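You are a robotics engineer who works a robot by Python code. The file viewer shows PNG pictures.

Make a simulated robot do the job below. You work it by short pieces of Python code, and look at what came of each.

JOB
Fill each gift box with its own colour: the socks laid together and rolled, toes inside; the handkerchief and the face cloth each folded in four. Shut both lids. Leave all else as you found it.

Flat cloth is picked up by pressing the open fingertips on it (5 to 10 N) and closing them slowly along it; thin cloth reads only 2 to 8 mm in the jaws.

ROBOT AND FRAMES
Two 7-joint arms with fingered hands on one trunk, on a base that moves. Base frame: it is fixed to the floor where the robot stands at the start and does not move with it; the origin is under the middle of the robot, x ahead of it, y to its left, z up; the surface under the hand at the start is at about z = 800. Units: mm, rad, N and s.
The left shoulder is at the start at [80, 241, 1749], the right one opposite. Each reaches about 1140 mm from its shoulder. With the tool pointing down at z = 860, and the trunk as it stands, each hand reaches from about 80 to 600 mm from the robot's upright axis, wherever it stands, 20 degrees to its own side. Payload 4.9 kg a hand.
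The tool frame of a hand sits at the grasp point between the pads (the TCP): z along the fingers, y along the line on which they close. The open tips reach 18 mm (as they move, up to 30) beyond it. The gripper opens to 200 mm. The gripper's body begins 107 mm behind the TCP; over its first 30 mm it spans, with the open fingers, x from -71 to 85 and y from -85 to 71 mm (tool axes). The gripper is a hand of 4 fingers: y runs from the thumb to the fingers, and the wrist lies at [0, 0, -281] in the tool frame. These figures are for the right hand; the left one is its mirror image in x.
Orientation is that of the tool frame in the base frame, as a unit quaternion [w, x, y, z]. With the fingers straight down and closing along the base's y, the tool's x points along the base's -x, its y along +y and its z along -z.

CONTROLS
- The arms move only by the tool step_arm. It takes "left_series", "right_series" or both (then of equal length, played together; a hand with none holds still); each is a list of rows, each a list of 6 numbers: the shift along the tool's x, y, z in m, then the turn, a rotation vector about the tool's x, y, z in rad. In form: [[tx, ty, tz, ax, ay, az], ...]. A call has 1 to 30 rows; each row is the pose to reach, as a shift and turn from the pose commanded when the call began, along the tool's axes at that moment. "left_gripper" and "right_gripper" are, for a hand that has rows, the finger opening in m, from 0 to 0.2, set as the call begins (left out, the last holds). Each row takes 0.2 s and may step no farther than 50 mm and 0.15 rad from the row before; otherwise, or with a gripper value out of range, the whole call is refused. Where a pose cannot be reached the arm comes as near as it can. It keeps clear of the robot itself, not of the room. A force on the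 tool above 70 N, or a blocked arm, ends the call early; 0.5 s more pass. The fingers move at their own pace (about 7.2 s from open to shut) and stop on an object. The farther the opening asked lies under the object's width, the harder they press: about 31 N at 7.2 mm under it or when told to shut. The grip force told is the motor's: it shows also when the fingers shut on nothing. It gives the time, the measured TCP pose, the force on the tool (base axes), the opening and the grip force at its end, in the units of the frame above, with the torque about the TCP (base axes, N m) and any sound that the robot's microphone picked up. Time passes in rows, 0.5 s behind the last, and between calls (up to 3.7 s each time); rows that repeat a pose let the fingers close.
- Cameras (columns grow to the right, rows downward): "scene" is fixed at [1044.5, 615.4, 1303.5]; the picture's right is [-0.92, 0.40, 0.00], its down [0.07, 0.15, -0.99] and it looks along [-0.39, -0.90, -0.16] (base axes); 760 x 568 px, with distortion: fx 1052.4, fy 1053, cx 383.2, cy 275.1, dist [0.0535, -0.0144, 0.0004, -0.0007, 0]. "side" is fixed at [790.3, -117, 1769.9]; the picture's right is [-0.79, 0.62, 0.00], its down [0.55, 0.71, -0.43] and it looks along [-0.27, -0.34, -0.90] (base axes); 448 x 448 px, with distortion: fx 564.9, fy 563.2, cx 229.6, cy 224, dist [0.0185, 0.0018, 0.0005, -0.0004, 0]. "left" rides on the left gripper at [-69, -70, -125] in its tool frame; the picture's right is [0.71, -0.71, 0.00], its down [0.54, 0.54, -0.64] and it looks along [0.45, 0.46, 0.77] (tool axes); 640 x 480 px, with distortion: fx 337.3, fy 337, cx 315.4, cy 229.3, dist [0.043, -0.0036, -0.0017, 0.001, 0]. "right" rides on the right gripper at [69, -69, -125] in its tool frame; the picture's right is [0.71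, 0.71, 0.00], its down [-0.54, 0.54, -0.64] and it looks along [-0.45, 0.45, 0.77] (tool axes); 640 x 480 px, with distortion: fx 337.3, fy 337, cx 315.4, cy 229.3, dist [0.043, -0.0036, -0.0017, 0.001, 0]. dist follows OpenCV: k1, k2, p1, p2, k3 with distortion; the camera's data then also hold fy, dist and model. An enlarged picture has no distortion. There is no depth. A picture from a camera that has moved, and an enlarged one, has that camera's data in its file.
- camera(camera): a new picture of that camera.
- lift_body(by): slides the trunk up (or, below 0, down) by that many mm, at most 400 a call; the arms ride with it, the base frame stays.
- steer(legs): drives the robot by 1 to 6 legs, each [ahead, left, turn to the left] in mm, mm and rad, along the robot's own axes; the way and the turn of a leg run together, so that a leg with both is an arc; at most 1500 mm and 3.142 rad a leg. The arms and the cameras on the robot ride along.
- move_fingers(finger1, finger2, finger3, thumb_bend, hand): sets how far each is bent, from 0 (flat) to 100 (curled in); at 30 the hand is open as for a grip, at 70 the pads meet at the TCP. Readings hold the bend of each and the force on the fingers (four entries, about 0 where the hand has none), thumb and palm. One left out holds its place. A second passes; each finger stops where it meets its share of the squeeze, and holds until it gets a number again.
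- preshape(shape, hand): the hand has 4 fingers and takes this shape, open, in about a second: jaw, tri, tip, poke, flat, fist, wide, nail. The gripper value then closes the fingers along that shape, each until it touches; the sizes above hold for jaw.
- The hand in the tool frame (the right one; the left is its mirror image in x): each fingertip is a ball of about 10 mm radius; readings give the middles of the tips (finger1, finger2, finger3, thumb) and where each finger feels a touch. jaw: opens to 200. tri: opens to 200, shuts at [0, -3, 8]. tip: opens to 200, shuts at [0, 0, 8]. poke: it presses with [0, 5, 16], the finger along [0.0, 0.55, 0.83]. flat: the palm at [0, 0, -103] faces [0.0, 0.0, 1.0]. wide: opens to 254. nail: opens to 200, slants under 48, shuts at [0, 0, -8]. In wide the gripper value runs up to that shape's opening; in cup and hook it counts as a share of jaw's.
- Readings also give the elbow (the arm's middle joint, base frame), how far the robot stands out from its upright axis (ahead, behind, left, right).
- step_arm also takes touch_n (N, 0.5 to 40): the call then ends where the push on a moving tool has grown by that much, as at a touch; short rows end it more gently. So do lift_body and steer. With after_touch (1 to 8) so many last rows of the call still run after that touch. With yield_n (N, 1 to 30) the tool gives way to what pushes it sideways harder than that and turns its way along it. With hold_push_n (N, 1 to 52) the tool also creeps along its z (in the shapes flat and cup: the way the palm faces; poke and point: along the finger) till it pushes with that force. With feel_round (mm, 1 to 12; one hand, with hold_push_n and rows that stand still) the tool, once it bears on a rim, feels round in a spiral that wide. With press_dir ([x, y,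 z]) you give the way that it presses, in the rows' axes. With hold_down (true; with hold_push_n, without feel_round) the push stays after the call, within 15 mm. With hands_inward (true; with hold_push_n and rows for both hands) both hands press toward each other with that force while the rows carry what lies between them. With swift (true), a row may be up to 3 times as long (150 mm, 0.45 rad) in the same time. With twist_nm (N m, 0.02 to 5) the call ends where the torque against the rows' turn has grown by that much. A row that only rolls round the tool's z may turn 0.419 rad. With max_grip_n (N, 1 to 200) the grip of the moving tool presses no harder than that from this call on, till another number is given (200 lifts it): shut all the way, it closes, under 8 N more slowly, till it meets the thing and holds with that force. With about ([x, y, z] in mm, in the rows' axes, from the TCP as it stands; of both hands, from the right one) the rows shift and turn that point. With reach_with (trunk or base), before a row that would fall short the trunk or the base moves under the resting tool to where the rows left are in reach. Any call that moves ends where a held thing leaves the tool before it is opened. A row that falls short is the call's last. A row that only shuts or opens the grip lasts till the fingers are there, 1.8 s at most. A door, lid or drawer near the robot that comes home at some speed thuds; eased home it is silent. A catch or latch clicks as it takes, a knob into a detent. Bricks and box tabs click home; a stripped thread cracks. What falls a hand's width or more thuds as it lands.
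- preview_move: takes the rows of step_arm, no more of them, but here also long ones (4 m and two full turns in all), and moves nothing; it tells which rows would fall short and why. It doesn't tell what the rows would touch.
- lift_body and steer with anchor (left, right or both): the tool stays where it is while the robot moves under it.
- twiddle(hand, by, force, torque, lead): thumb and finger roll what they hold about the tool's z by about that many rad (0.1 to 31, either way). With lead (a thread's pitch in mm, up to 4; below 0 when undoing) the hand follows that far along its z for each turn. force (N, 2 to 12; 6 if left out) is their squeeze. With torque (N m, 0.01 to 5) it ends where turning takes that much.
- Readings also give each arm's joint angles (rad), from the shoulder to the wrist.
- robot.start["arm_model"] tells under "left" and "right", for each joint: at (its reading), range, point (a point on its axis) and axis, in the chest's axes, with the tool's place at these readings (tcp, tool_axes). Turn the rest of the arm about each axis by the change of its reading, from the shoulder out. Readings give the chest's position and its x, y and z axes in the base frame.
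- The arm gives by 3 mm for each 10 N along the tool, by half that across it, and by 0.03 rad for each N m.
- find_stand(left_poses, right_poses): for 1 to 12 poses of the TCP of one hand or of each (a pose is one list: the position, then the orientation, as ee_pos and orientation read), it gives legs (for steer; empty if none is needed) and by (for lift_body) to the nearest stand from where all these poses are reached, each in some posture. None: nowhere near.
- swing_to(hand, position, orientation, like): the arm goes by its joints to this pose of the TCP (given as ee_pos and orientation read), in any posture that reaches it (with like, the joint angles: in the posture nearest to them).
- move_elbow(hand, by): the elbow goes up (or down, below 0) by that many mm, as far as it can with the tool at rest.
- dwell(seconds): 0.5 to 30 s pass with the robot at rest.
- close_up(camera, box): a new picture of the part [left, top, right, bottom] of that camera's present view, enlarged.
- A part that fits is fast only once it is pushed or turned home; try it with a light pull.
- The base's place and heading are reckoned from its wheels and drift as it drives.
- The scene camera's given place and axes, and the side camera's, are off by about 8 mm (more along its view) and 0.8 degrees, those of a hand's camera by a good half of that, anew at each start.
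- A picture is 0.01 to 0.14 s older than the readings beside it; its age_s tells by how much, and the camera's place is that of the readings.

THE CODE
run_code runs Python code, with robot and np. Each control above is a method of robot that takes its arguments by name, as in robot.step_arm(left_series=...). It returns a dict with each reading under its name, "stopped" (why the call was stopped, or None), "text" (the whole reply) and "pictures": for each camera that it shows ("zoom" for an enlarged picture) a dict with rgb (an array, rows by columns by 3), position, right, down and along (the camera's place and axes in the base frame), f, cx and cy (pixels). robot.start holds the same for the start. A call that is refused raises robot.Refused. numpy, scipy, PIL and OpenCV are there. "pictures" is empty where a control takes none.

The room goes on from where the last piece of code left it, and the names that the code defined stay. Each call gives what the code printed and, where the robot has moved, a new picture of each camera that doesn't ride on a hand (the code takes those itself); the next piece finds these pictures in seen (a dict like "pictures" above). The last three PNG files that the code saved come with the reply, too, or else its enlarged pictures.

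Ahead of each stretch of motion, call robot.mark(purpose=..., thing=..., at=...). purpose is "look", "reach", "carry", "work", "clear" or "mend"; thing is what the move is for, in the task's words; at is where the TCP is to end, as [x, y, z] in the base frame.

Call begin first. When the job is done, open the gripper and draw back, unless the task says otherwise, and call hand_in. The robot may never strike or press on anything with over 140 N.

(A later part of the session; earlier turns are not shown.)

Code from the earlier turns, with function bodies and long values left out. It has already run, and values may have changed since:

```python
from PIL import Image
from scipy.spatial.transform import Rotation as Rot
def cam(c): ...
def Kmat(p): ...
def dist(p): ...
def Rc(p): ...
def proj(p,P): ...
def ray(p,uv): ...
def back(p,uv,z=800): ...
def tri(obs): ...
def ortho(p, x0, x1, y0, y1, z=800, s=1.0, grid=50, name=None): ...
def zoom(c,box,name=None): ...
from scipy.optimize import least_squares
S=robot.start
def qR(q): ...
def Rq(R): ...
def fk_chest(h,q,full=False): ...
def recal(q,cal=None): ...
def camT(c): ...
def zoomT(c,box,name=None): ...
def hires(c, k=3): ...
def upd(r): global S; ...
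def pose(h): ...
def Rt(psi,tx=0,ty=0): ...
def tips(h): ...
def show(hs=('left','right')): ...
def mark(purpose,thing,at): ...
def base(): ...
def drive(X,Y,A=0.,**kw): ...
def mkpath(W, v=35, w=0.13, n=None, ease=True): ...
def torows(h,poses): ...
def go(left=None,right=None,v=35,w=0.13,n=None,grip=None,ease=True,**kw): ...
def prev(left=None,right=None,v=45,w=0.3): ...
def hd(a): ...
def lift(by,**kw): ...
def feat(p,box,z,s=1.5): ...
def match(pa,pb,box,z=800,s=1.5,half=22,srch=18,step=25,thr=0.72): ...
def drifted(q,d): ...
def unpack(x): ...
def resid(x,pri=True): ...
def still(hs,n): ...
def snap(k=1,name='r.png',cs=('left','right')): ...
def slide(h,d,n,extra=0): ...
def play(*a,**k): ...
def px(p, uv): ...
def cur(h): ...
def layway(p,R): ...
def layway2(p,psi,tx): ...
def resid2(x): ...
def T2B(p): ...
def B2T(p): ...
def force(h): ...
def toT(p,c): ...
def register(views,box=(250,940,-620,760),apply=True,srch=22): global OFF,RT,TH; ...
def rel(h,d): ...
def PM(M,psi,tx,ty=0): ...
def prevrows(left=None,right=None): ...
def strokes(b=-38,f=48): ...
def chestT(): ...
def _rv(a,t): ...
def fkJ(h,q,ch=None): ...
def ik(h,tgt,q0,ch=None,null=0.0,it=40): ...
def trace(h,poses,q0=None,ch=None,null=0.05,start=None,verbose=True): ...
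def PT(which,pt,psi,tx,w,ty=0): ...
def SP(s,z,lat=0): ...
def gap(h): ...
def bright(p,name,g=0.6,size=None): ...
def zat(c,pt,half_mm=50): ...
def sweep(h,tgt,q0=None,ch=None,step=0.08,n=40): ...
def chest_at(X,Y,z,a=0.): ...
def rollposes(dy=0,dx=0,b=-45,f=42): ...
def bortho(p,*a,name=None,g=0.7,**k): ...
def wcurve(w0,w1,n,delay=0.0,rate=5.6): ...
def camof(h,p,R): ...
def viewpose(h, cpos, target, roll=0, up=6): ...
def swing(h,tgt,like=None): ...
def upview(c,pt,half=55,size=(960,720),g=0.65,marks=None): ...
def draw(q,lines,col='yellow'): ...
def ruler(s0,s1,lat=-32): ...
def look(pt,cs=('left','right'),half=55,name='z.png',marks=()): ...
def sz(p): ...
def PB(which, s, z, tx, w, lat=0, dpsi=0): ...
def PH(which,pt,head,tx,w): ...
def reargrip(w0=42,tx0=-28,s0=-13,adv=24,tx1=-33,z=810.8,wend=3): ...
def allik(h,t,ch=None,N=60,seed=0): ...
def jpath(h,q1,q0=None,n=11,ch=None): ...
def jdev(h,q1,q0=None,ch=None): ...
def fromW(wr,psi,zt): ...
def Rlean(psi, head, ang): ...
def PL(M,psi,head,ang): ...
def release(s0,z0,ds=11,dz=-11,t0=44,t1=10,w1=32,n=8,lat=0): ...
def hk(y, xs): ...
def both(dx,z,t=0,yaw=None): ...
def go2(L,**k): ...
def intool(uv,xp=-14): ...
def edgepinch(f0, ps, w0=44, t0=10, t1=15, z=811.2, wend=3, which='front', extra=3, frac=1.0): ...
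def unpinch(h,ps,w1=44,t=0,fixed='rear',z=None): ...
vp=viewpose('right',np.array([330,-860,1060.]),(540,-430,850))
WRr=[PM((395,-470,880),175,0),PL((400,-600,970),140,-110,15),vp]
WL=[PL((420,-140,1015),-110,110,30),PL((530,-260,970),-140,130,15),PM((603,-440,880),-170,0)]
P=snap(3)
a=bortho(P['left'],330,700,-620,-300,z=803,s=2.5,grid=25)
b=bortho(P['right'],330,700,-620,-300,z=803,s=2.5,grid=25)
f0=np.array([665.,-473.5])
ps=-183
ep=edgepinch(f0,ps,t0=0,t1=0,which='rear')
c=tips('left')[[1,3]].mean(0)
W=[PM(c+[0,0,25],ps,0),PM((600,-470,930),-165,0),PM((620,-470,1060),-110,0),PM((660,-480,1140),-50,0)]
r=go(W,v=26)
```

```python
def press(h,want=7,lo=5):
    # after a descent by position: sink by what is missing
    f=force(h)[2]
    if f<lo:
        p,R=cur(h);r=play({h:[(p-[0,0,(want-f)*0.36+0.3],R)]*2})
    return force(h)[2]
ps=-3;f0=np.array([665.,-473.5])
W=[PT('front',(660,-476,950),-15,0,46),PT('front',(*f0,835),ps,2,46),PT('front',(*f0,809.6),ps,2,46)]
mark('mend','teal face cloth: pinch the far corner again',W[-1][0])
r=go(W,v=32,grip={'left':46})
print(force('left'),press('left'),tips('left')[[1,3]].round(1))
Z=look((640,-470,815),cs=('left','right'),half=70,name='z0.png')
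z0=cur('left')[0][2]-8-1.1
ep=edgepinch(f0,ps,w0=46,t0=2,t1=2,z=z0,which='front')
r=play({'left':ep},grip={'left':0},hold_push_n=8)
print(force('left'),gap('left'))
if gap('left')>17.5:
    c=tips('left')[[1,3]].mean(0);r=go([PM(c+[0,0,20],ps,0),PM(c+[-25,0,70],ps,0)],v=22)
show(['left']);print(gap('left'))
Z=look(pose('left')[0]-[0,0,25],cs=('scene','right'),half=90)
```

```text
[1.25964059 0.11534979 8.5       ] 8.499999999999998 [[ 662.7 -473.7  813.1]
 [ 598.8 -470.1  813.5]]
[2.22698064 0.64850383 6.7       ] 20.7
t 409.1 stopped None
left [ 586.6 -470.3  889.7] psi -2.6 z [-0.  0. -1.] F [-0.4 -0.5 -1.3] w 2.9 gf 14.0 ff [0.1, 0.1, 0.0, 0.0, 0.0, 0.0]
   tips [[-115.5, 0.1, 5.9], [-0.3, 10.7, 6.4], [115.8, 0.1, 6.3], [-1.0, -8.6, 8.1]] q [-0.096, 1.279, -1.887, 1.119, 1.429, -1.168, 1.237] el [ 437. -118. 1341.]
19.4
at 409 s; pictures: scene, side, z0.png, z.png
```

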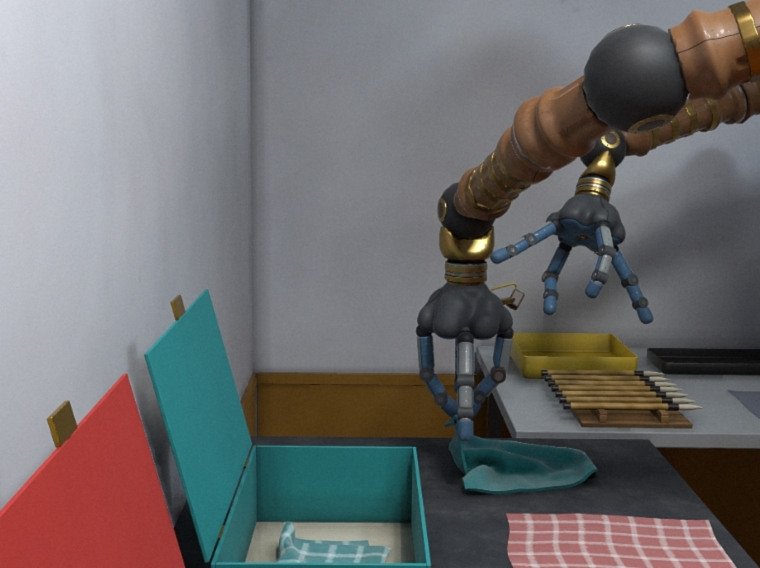

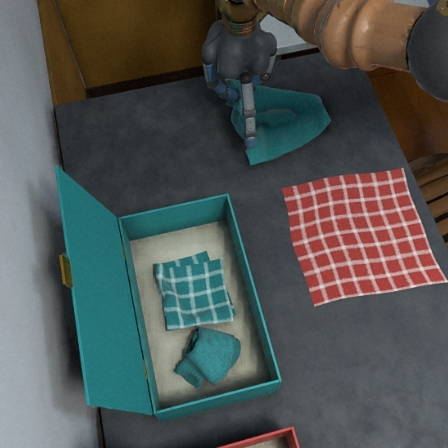

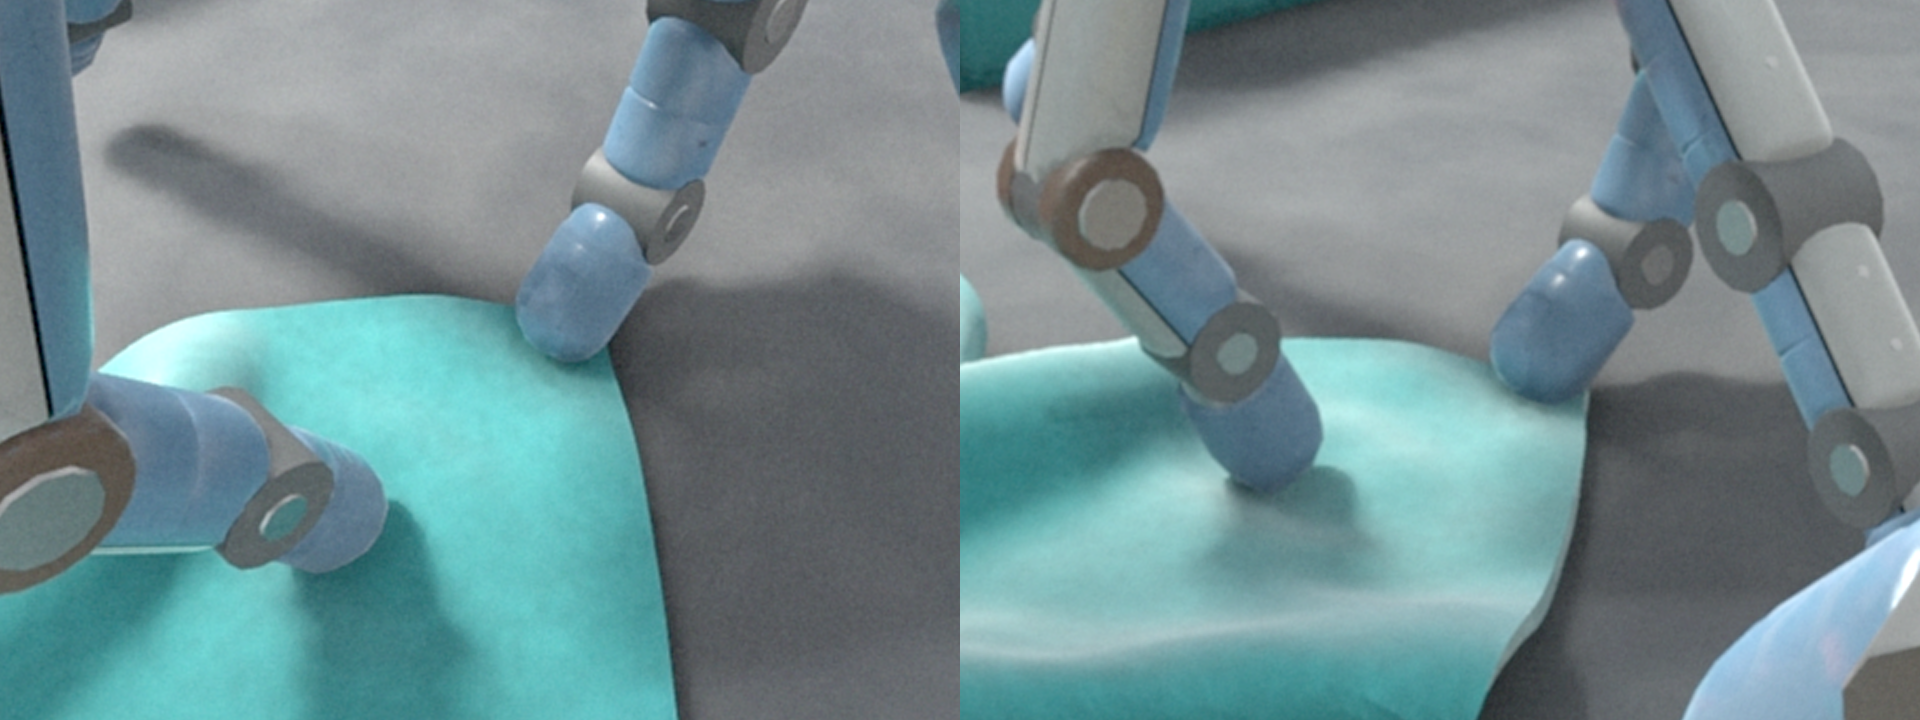

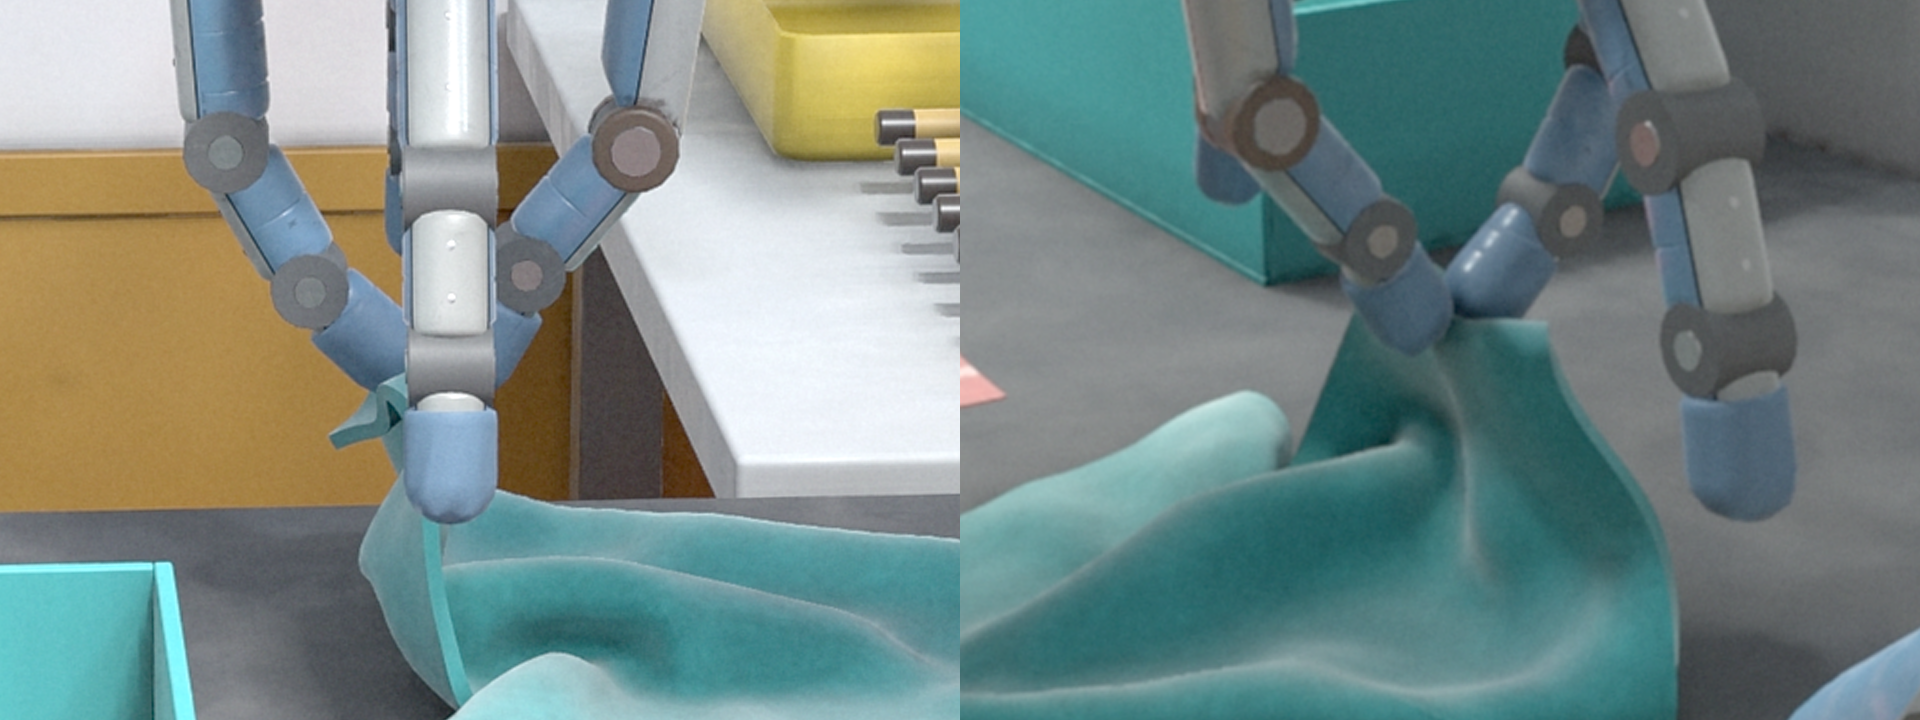

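```python
import inspect
show(['left','right'])
P=snap(1)
print(P.keys())
```

```text
t 409.1 stopped None
left [ 586.6 -470.3  889.7] psi -2.6 z [-0.  0. -1.] F [-0.4 -0.5 -1.3] w 2.9 gf 14.0 ff [0.1, 0.1, 0.0, 0.0, 0.0, 0.0]
   tips [[-115.5, 0.1, 5.9], [-0.3, 10.7, 6.4], [115.8, 0.1, 6.3], [-1.0, -8.6, 8.1]] q [-0.096, 1.279, -1.887, 1.119, 1.429, -1.168, 1.237] el [ 437. -118. 1341.]
right [ 394.2 -724.6 1007. ] psi 103.9 z [ 0.24  0.48 -0.85] F [1.2 1.5 0.1] w 109.1 gf 0.0 ff [0.1, 0.0, 0.0, 0.0, 0.0, 0.0]
   tips [[146.2, -0.3, -12.8], [-0.1, 64.3, 7.9], [-144.3, -0.3, -12.4], [0.3, -63.8, 7.8]] q [1.836, 1.401, -2.037, 2.084, 1.663, -0.888, -1.78] el [ -54. -955. 1388.]
dict_keys(['left', 'right'])
at 409 s; pictures: r.png
```

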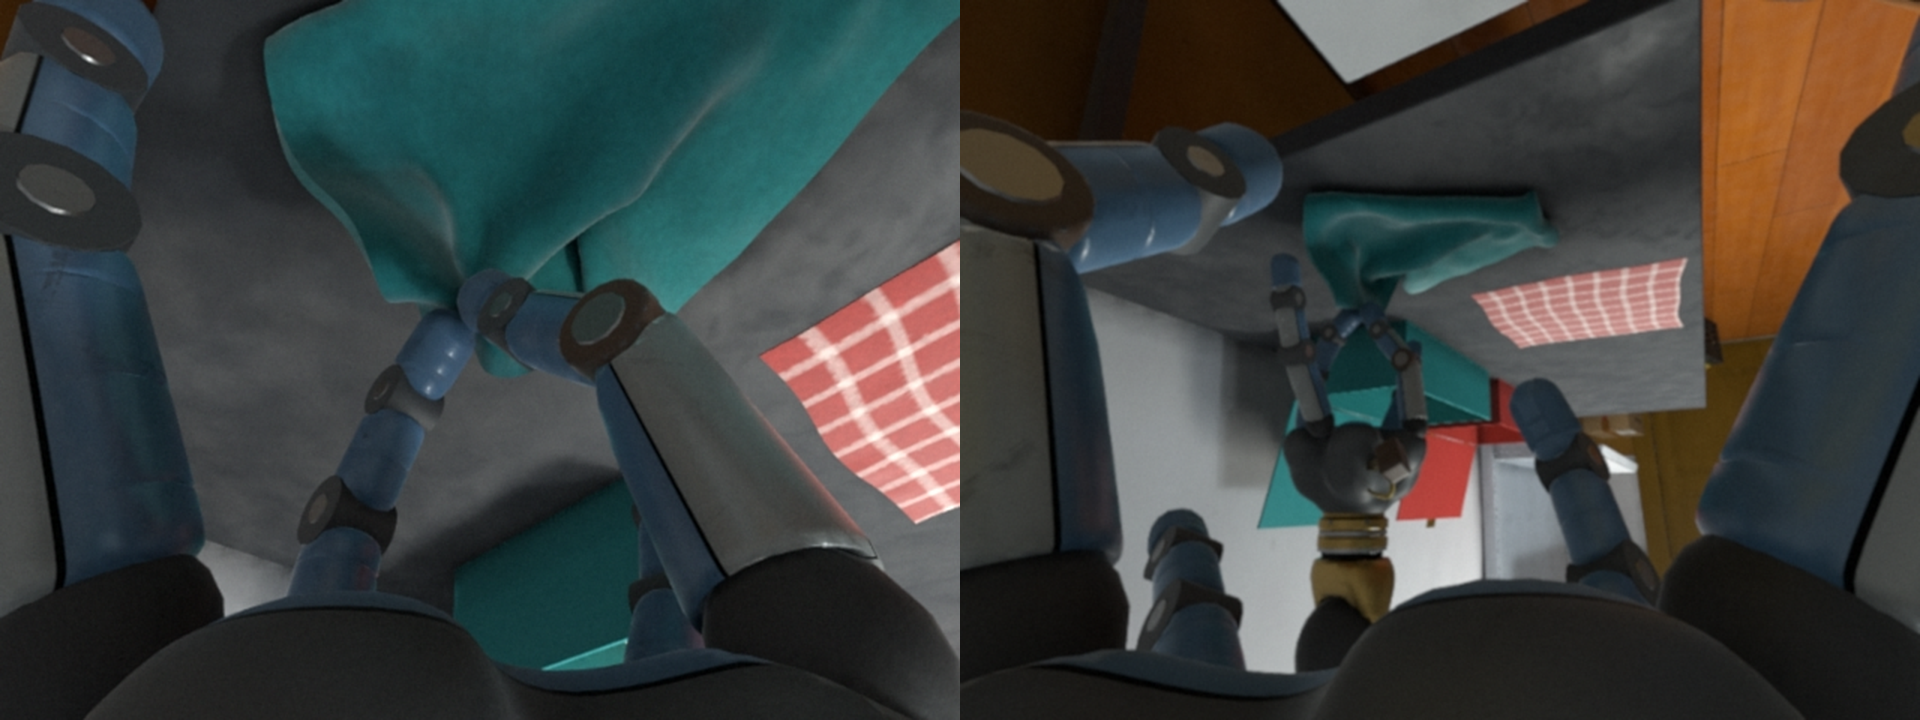

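```python
ps=hires('side',2)
bortho(ps,250,750,-640,-100,s=2,grid=50,name='o.png')
Image.fromarray(hires('scene',2)['rgb']).save('sc.png')
```

```text
at 409 s; pictures: o.png, sc.png
```

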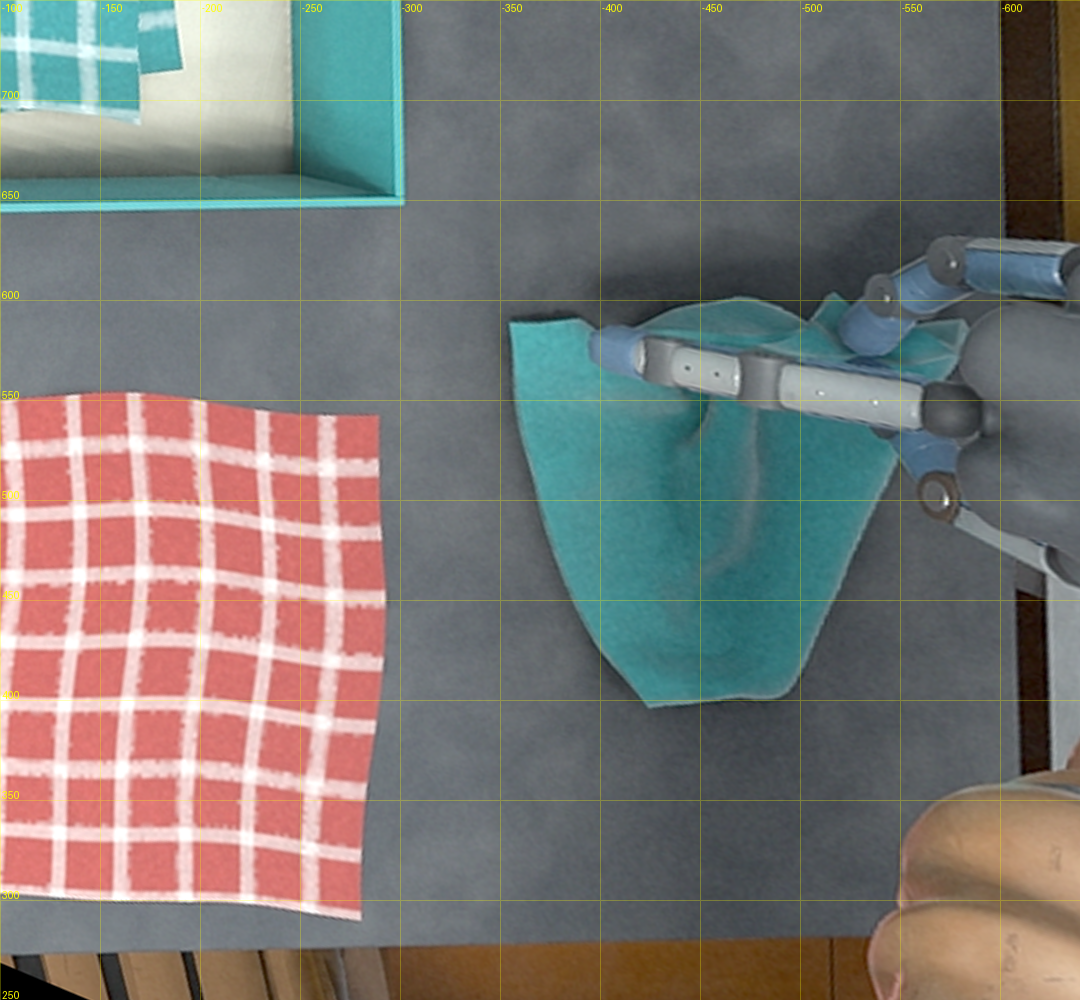

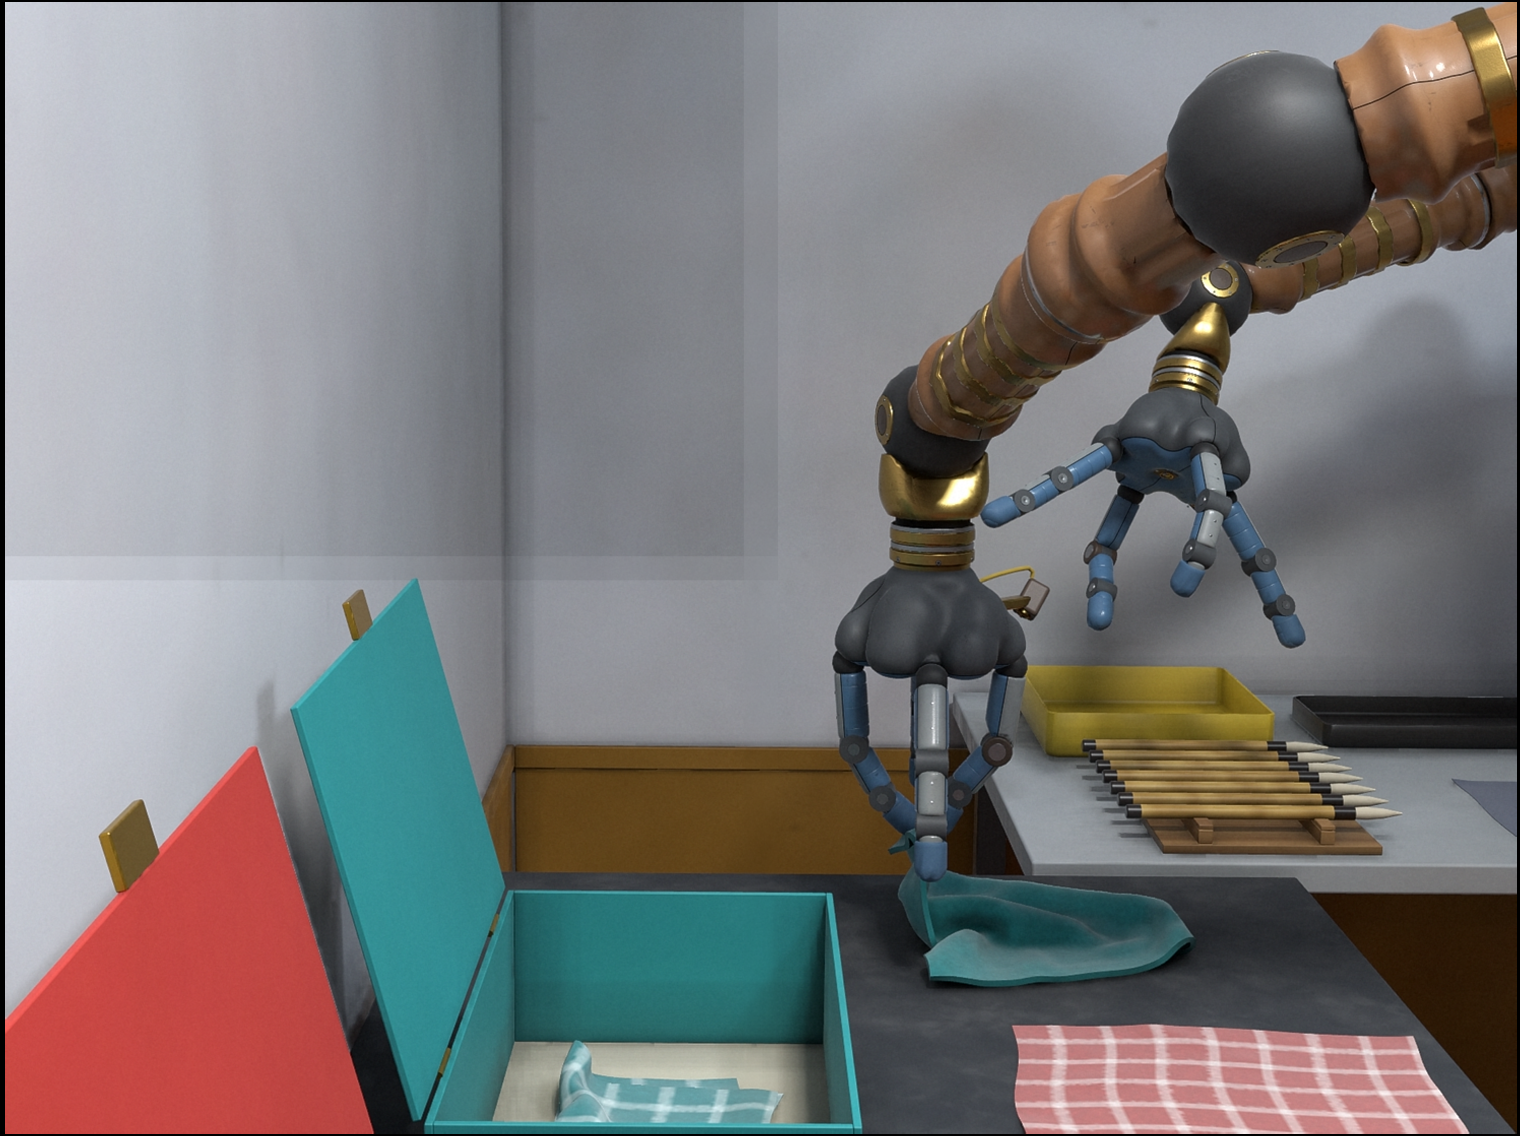

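```python
print(tips('right').round(), pose('right'))
W=[PM([540,-472,990],3,0),PM([450,-490,1100],15,0),PM([380,-505,1140],25,0)]
r=prev(W)
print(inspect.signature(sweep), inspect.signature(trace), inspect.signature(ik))
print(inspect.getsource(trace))
```

```text
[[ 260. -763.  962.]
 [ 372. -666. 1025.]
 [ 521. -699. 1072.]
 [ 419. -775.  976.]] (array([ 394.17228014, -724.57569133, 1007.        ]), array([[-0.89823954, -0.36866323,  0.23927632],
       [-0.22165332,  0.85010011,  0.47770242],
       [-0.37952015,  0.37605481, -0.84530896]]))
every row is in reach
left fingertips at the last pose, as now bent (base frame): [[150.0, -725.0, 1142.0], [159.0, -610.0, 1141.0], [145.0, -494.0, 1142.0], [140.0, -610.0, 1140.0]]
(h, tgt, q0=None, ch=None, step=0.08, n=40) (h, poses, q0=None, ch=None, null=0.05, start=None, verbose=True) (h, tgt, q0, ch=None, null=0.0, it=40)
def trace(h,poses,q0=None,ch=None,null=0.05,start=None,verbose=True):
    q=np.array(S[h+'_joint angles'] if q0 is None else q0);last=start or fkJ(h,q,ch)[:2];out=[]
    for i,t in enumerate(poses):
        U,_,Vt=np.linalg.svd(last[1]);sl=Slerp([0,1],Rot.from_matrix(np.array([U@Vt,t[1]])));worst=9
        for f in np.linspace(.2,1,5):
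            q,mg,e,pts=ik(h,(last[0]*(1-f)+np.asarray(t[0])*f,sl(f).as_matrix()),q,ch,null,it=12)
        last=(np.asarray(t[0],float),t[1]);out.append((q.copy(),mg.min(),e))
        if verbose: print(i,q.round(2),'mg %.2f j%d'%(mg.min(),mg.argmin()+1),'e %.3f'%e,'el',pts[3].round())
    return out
at 409 s; pictures: scene, side
```

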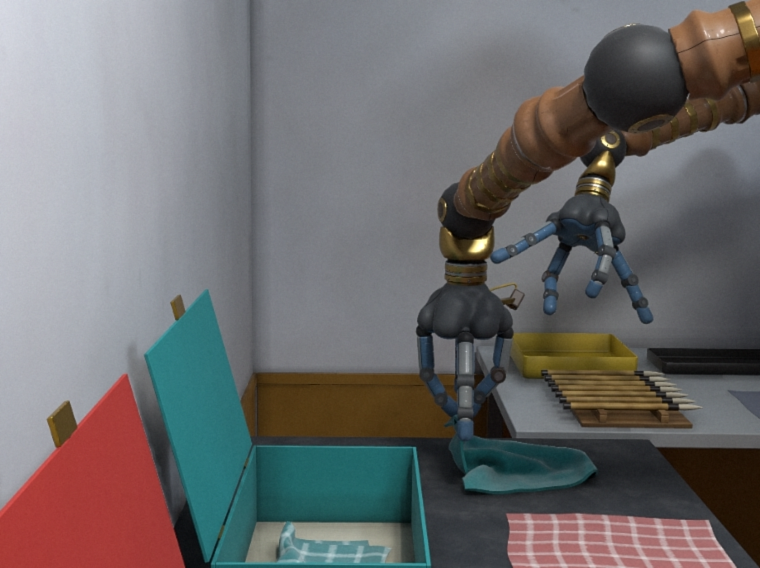

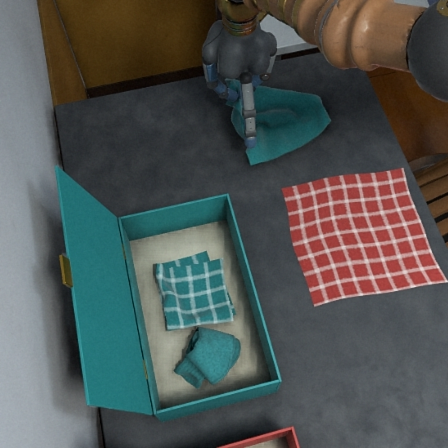

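```python
mark('work','teal face cloth',[380,-505,1148])
r=go(W,v=32)
show(['left']);print(gap('left'))
P=snap(1)
z=look([380,-505,980],cs=('scene','right'),half=210,name='z.png')
```

```text
t 412.6 stopped None
left [ 379.7 -502.5 1148.3] psi 24.8 z [-0.01 -0.   -1.  ] F [ 0.7  0.3 -0.8] w 2.9 gf 14.2 ff [0.1, 0.1, 0.0, 0.0, 0.1, 0.0]
   tips [[-115.5, 0.1, 5.9], [-2.0, 10.7, 7.7], [115.8, 0.1, 6.3], [-1.0, -8.6, 8.1]] q [-0.038, 1.593, -1.705, 1.852, 1.555, -1.428, 2.316] el [ 463.  -95. 1488.]
19.3
at 414 s; pictures: scene, side, r.png, z.png
```

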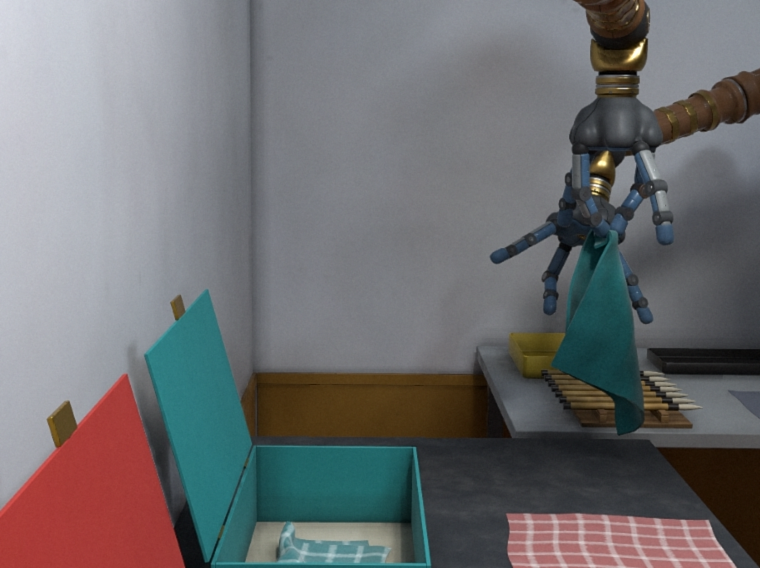

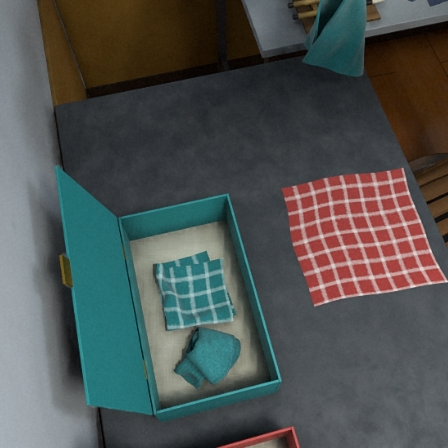

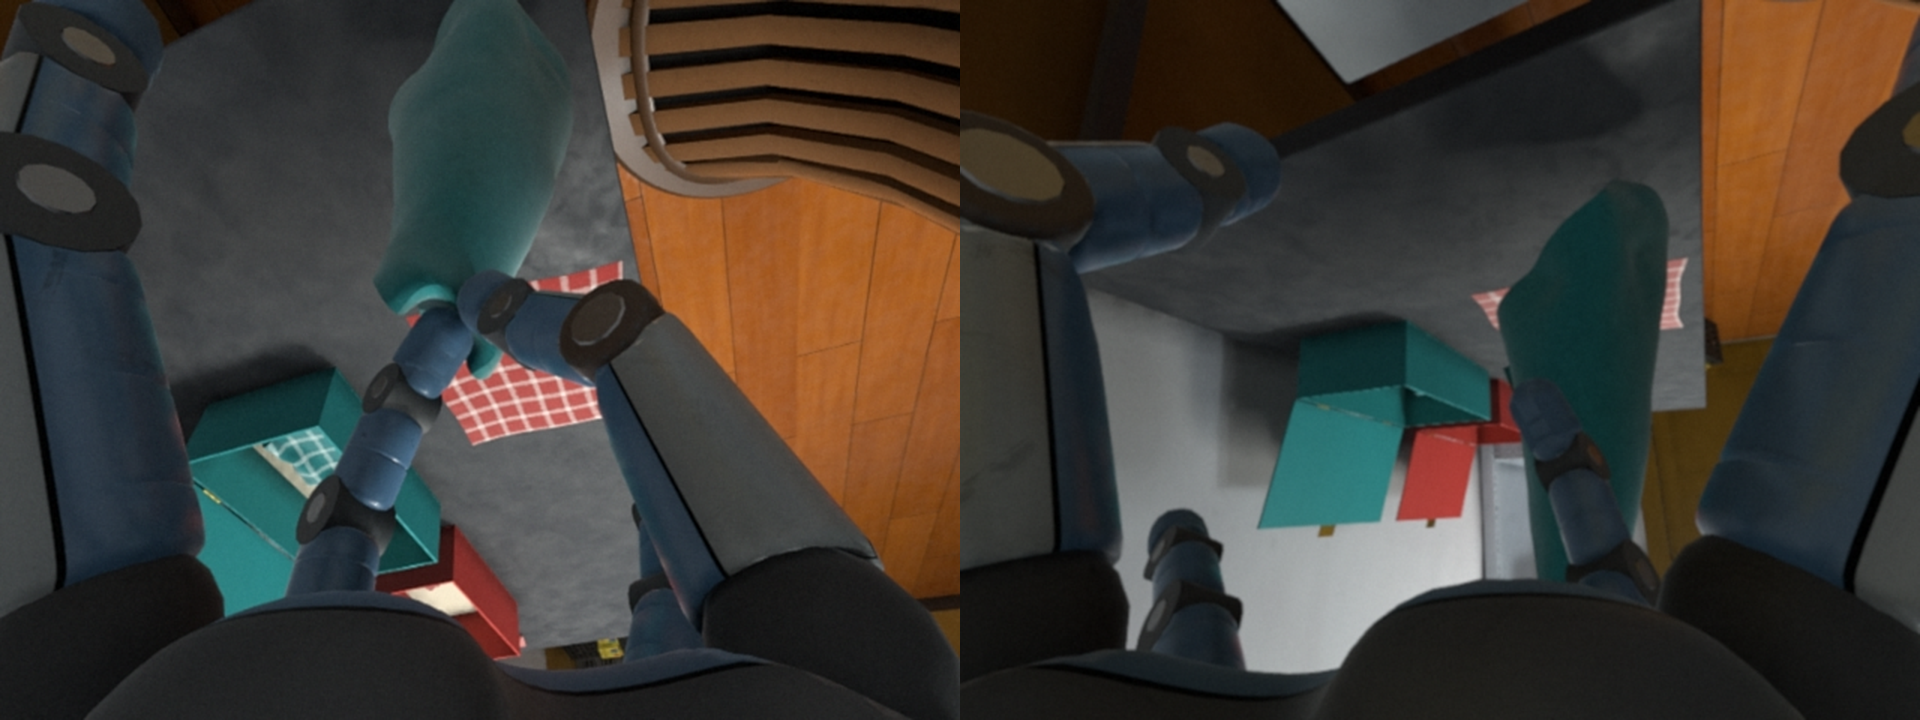

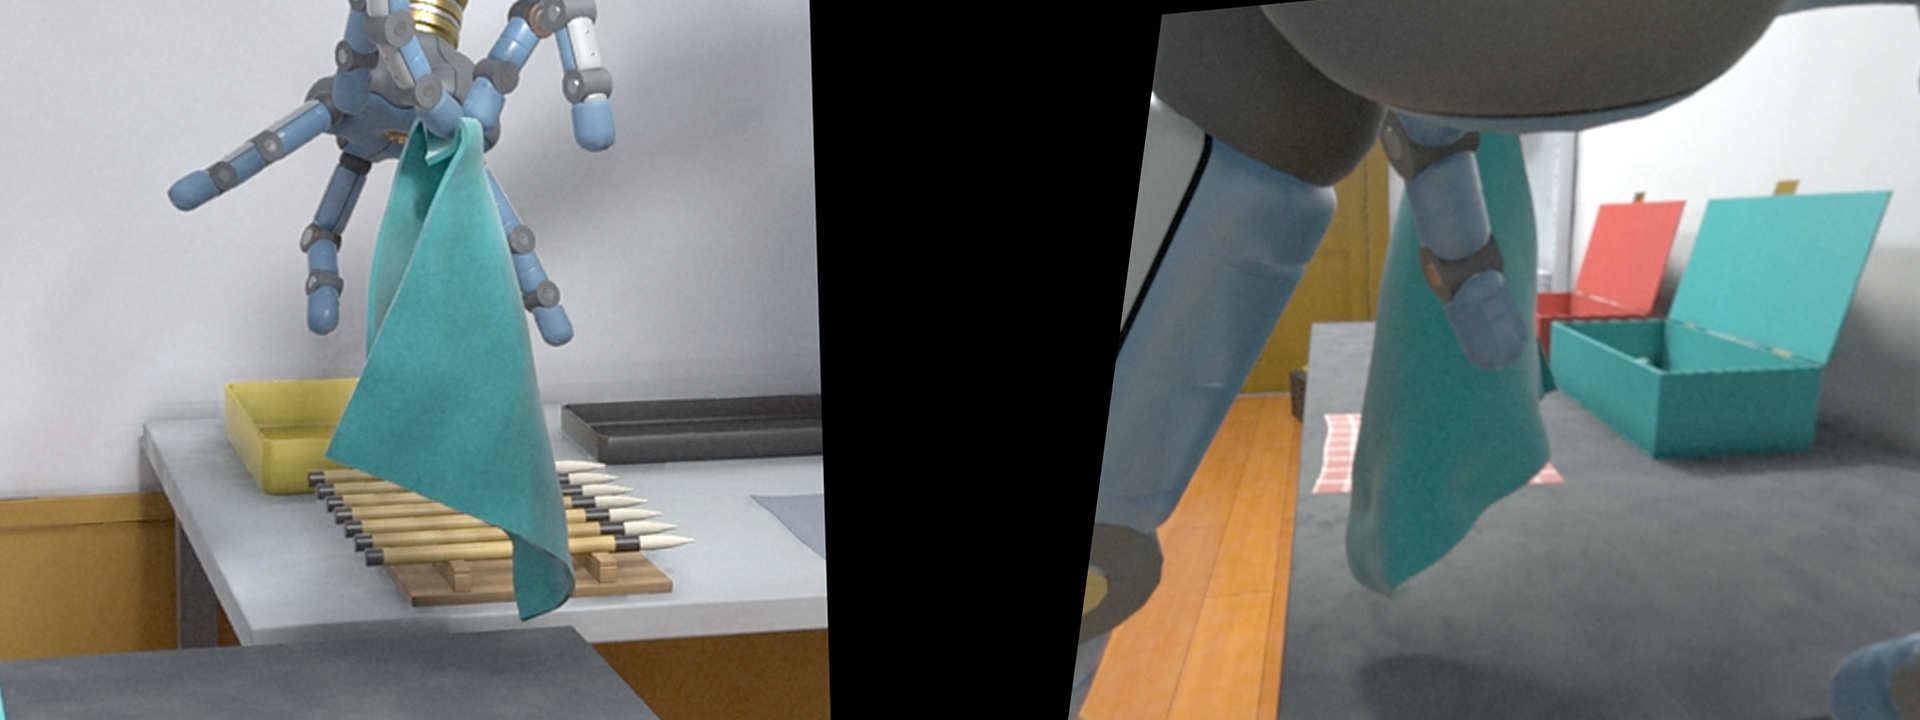

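```python
Z=look([420,-470,960],cs=('scene','side'),half=130,name='z.png')
print(S['chest position'])
```

```text
[-164.3, -237.0, 1483.1]
at 418 s; pictures: z.png
```

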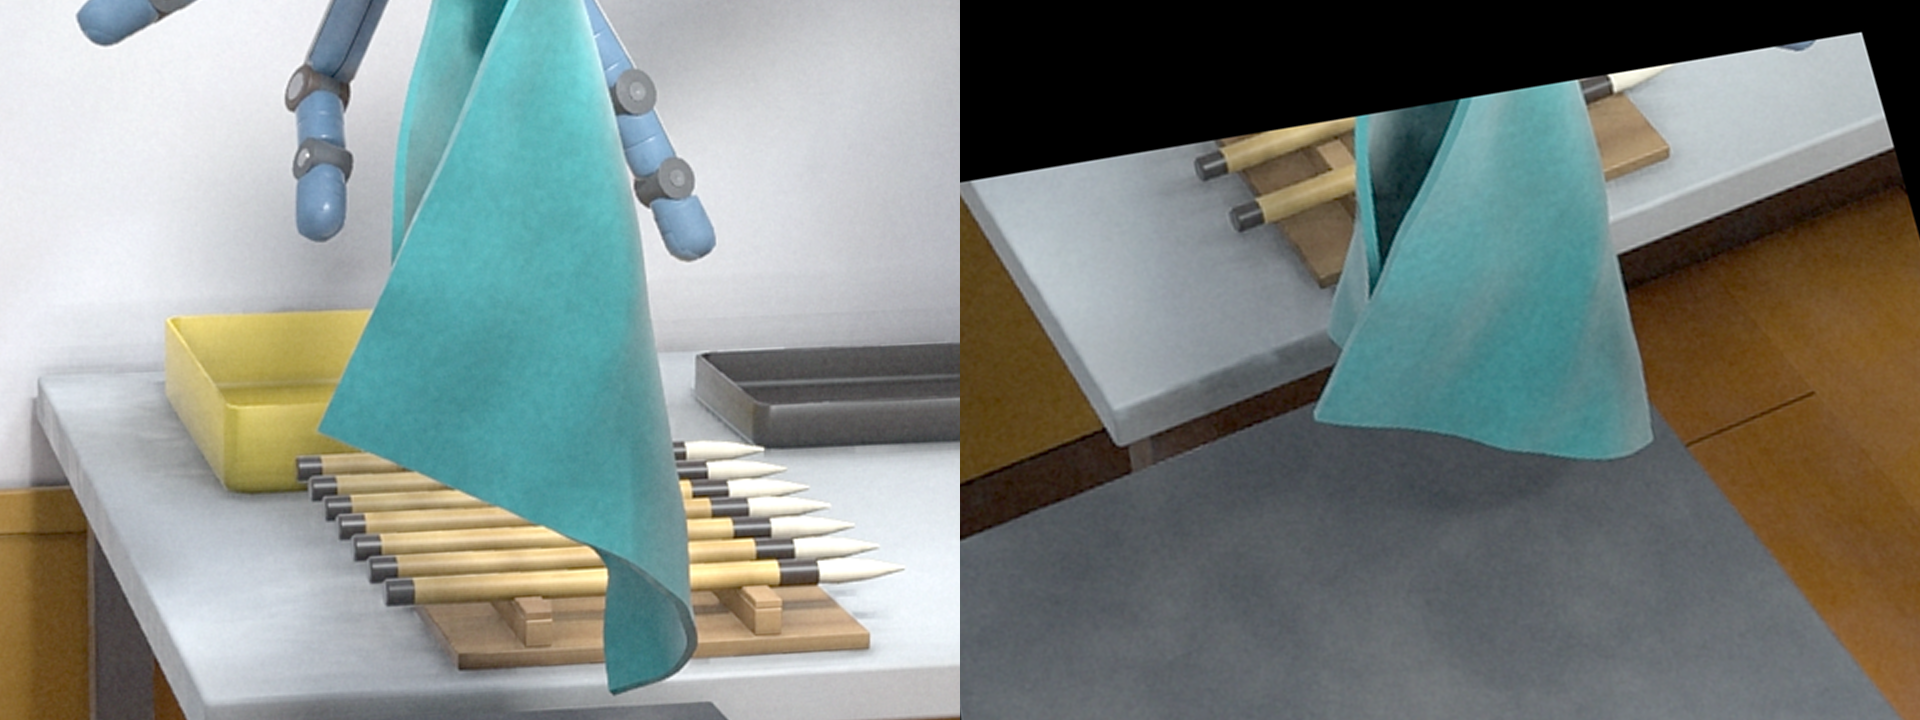

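```python
Bc,res=tri([(Z['scene'],(319,431)),(Z['side'],(1314-960,418))]);print(Bc,res)
def curve3(p1,uvs,p2,poly):
    # for points uvs in picture p1 find the 3D points that fall on the polyline in p2
    poly=np.array(poly,float);t=np.linspace(0,len(poly)-1,400)
    pp=np.c_[np.interp(t,np.arange(len(poly)),poly[:,0]),np.interp(t,np.arange(len(poly)),poly[:,1])]
    out=[]
    for uv in uvs:
        best=min((tri([(p1,uv),(p2,q)]) for q in pp),key=lambda a:a[1].sum());out.append(best[0]);print(uv,best)
    return np.array(out)
E1=curve3(Z['scene'],[(355,345),(392,262),(430,185),(470,100)],Z['side'],[(354,418),(385,360),(418,283),(440,232),(470,185),(512,100)])
E2=curve3(Z['scene'],[(400,463),(480,497),(560,530),(630,560)],Z['side'],[(354,420),(430,424),(490,432),(560,449),(640,459),(685,447)])
```

```text
[ 470.2 -485.6  934.3] [6.6 6.6]
(355, 345) (array([ 466.3, -466.6,  968.4]), array([0., 0.]))
(392, 262) (array([ 452.8, -466. ,  998.3]), array([0., 0.]))
(430, 185) (array([ 438.3, -469.6, 1025. ]), array([0., 0.]))
(470, 100) (array([ 424.5, -465.5, 1055.9]), array([0., 0.]))
(400, 463) (array([ 445.4, -493.1,  917. ]), array([0., 0.]))
(480, 497) (array([ 416.4, -487.9,  904. ]), array([0., 0.]))
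(560, 530) (array([ 389. , -475.2,  893.3]), array([0., 0.]))
(630, 560) (array([ 364.3, -468. ,  882.5]), array([0., 0.]))
at 418 s; pictures: none, as the robot has not moved
```

```python
Z2=look([400,-600,1050],cs=('scene','right'),half=170,name='z.png',marks=list(tips('right'))+list(tips('left')))
```

```text
at 419 s; pictures: z.png
```

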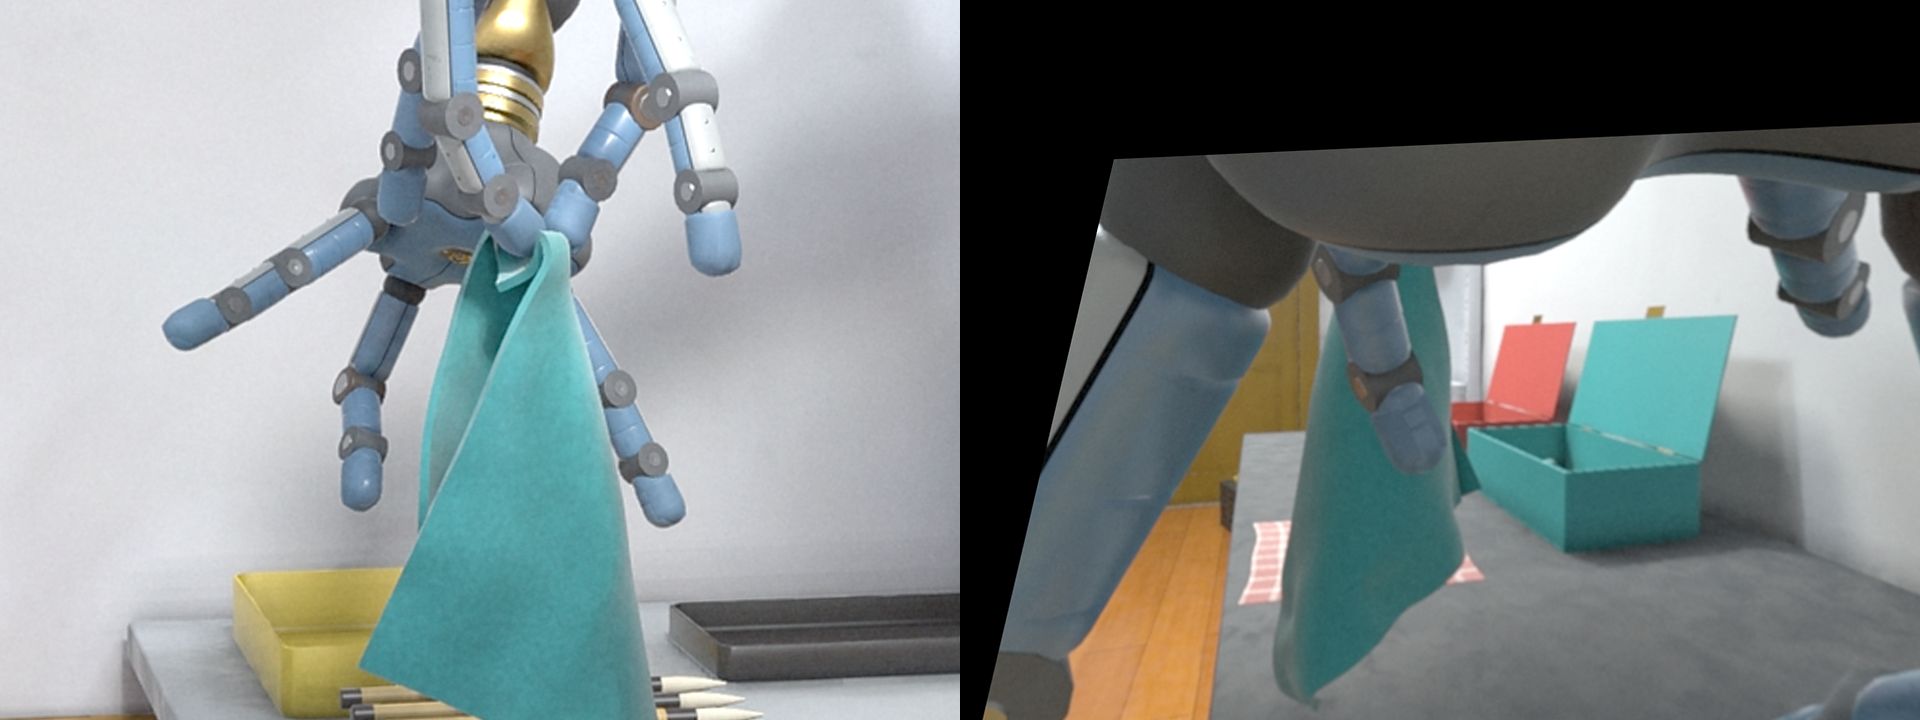

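```python
print(proj(Z2['scene'],tips('right')).round(), proj(Z2['scene'],tips('left')).round())
print(tri([(Z2['right'],(1481-960,487)),(Z['side'],(1314-960,418))]))
print(tri([(Z2['right'],(1481-960,487)),(Z2['scene'],(360,665))]))
print(tri([(Z2['right'],(1314-960,706)),(Z['scene'],(612,694))]))
```

```text
[[680. 469.]
 [509. 389.]
 [201. 292.]
 [380. 449.]] [[418. 165.]
 [545. 191.]
 [737. 211.]
 [582. 189.]]
(array([ 469.3, -472. ,  951.4]), array([0.3, 0.3]))
(array([ 481.5, -443.2,  943.8]), array([1.6, 1.6]))
(array([ 355.6, -495.5,  823.4]), array([8.5, 8.5]))
at 419 s; pictures: none, as the robot has not moved
```

```python
PTS=np.array([tips('right')[0],tips('right')[2],tips('right')[3],tips('left')[0],tips('left')[2],tips('left')[1],[469.3,-472,951.4]])
OBS=np.array([(662,503),(186,328),(361,488),(400,203),(714,250),(523,232),(360,665)],float)
q0=Z2['scene']
def rotcam(q,Rw):
    q=dict(q)
    for k in ['right','down','along']: q[k]=Rw@np.asarray(q[k])
    return q
s=least_squares(lambda x:np.r_[(proj(rotcam(q0,Rot.from_rotvec(x).as_matrix()),PTS)-OBS).ravel(),x*100],np.zeros(3));print(np.degrees(s.x),s.fun.round(1))
RW=Rot.from_rotvec(s.x).as_matrix()
pc=camT('scene');pc2=rotcam(pc,RW);SCENE={k:np.array(pc2[k]) for k in ['position','right','down','along']}
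_toT=toT
def toT(p,c):
    if c=='scene':
        q=dict(p);q['cam']=c;q.update(SCENE);return q
    return _toT(p,c)
Zs=rotcam(Z['scene'],RW)
print(tri([(Zs,(319,431)),(Z['side'],(354,418))]))
E1=curve3(Zs,[(355,345),(392,262),(430,185),(470,100)],Z['side'],[(354,418),(385,360),(418,283),(440,232),(470,185),(512,100)])
E2=curve3(Zs,[(400,463),(480,497),(560,530),(630,560)],Z['side'],[(354,420),(430,424),(490,432),(560,449),(640,459),(685,447)])
print(tri([(Z2['right'],(1314-960,706)),(Zs,(612,694))]))
```

```text
[-0.57548006  0.2623848  -0.30057067] [-1.   3.2 -4.7  1.  -0.7 -1.9 -1.  -1.4  3.3 -1.8  3.4 -3.7  0.7  4.6
 -1.   0.5 -0.5]
(array([ 470. , -471.2,  952.4]), array([0., 0.]))
(355, 345) (array([ 457.5, -467.2,  984.4]), array([0., 0.]))
(392, 262) (array([ 443.6, -468.9, 1013.8]), array([0., 0.]))
(430, 185) (array([ 429.8, -468.9, 1041.2]), array([0., 0.]))
(470, 100) (array([ 416. , -466.1, 1071.8]), array([0.1, 0.1]))
(400, 463) (array([ 441.5, -465.6,  940.5]), array([0.1, 0.1]))
(480, 497) (array([ 413.9, -456.5,  928.9]), array([0., 0.]))
(560, 530) (array([ 386.9, -444.9,  918.2]), array([0., 0.]))
(630, 560) (array([ 361.5, -442.4,  906.4]), array([0., 0.]))
(array([ 348.7, -511.2,  835.1]), array([2.5, 2.5]))
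at 419 s; pictures: none, as the robot has not moved
```

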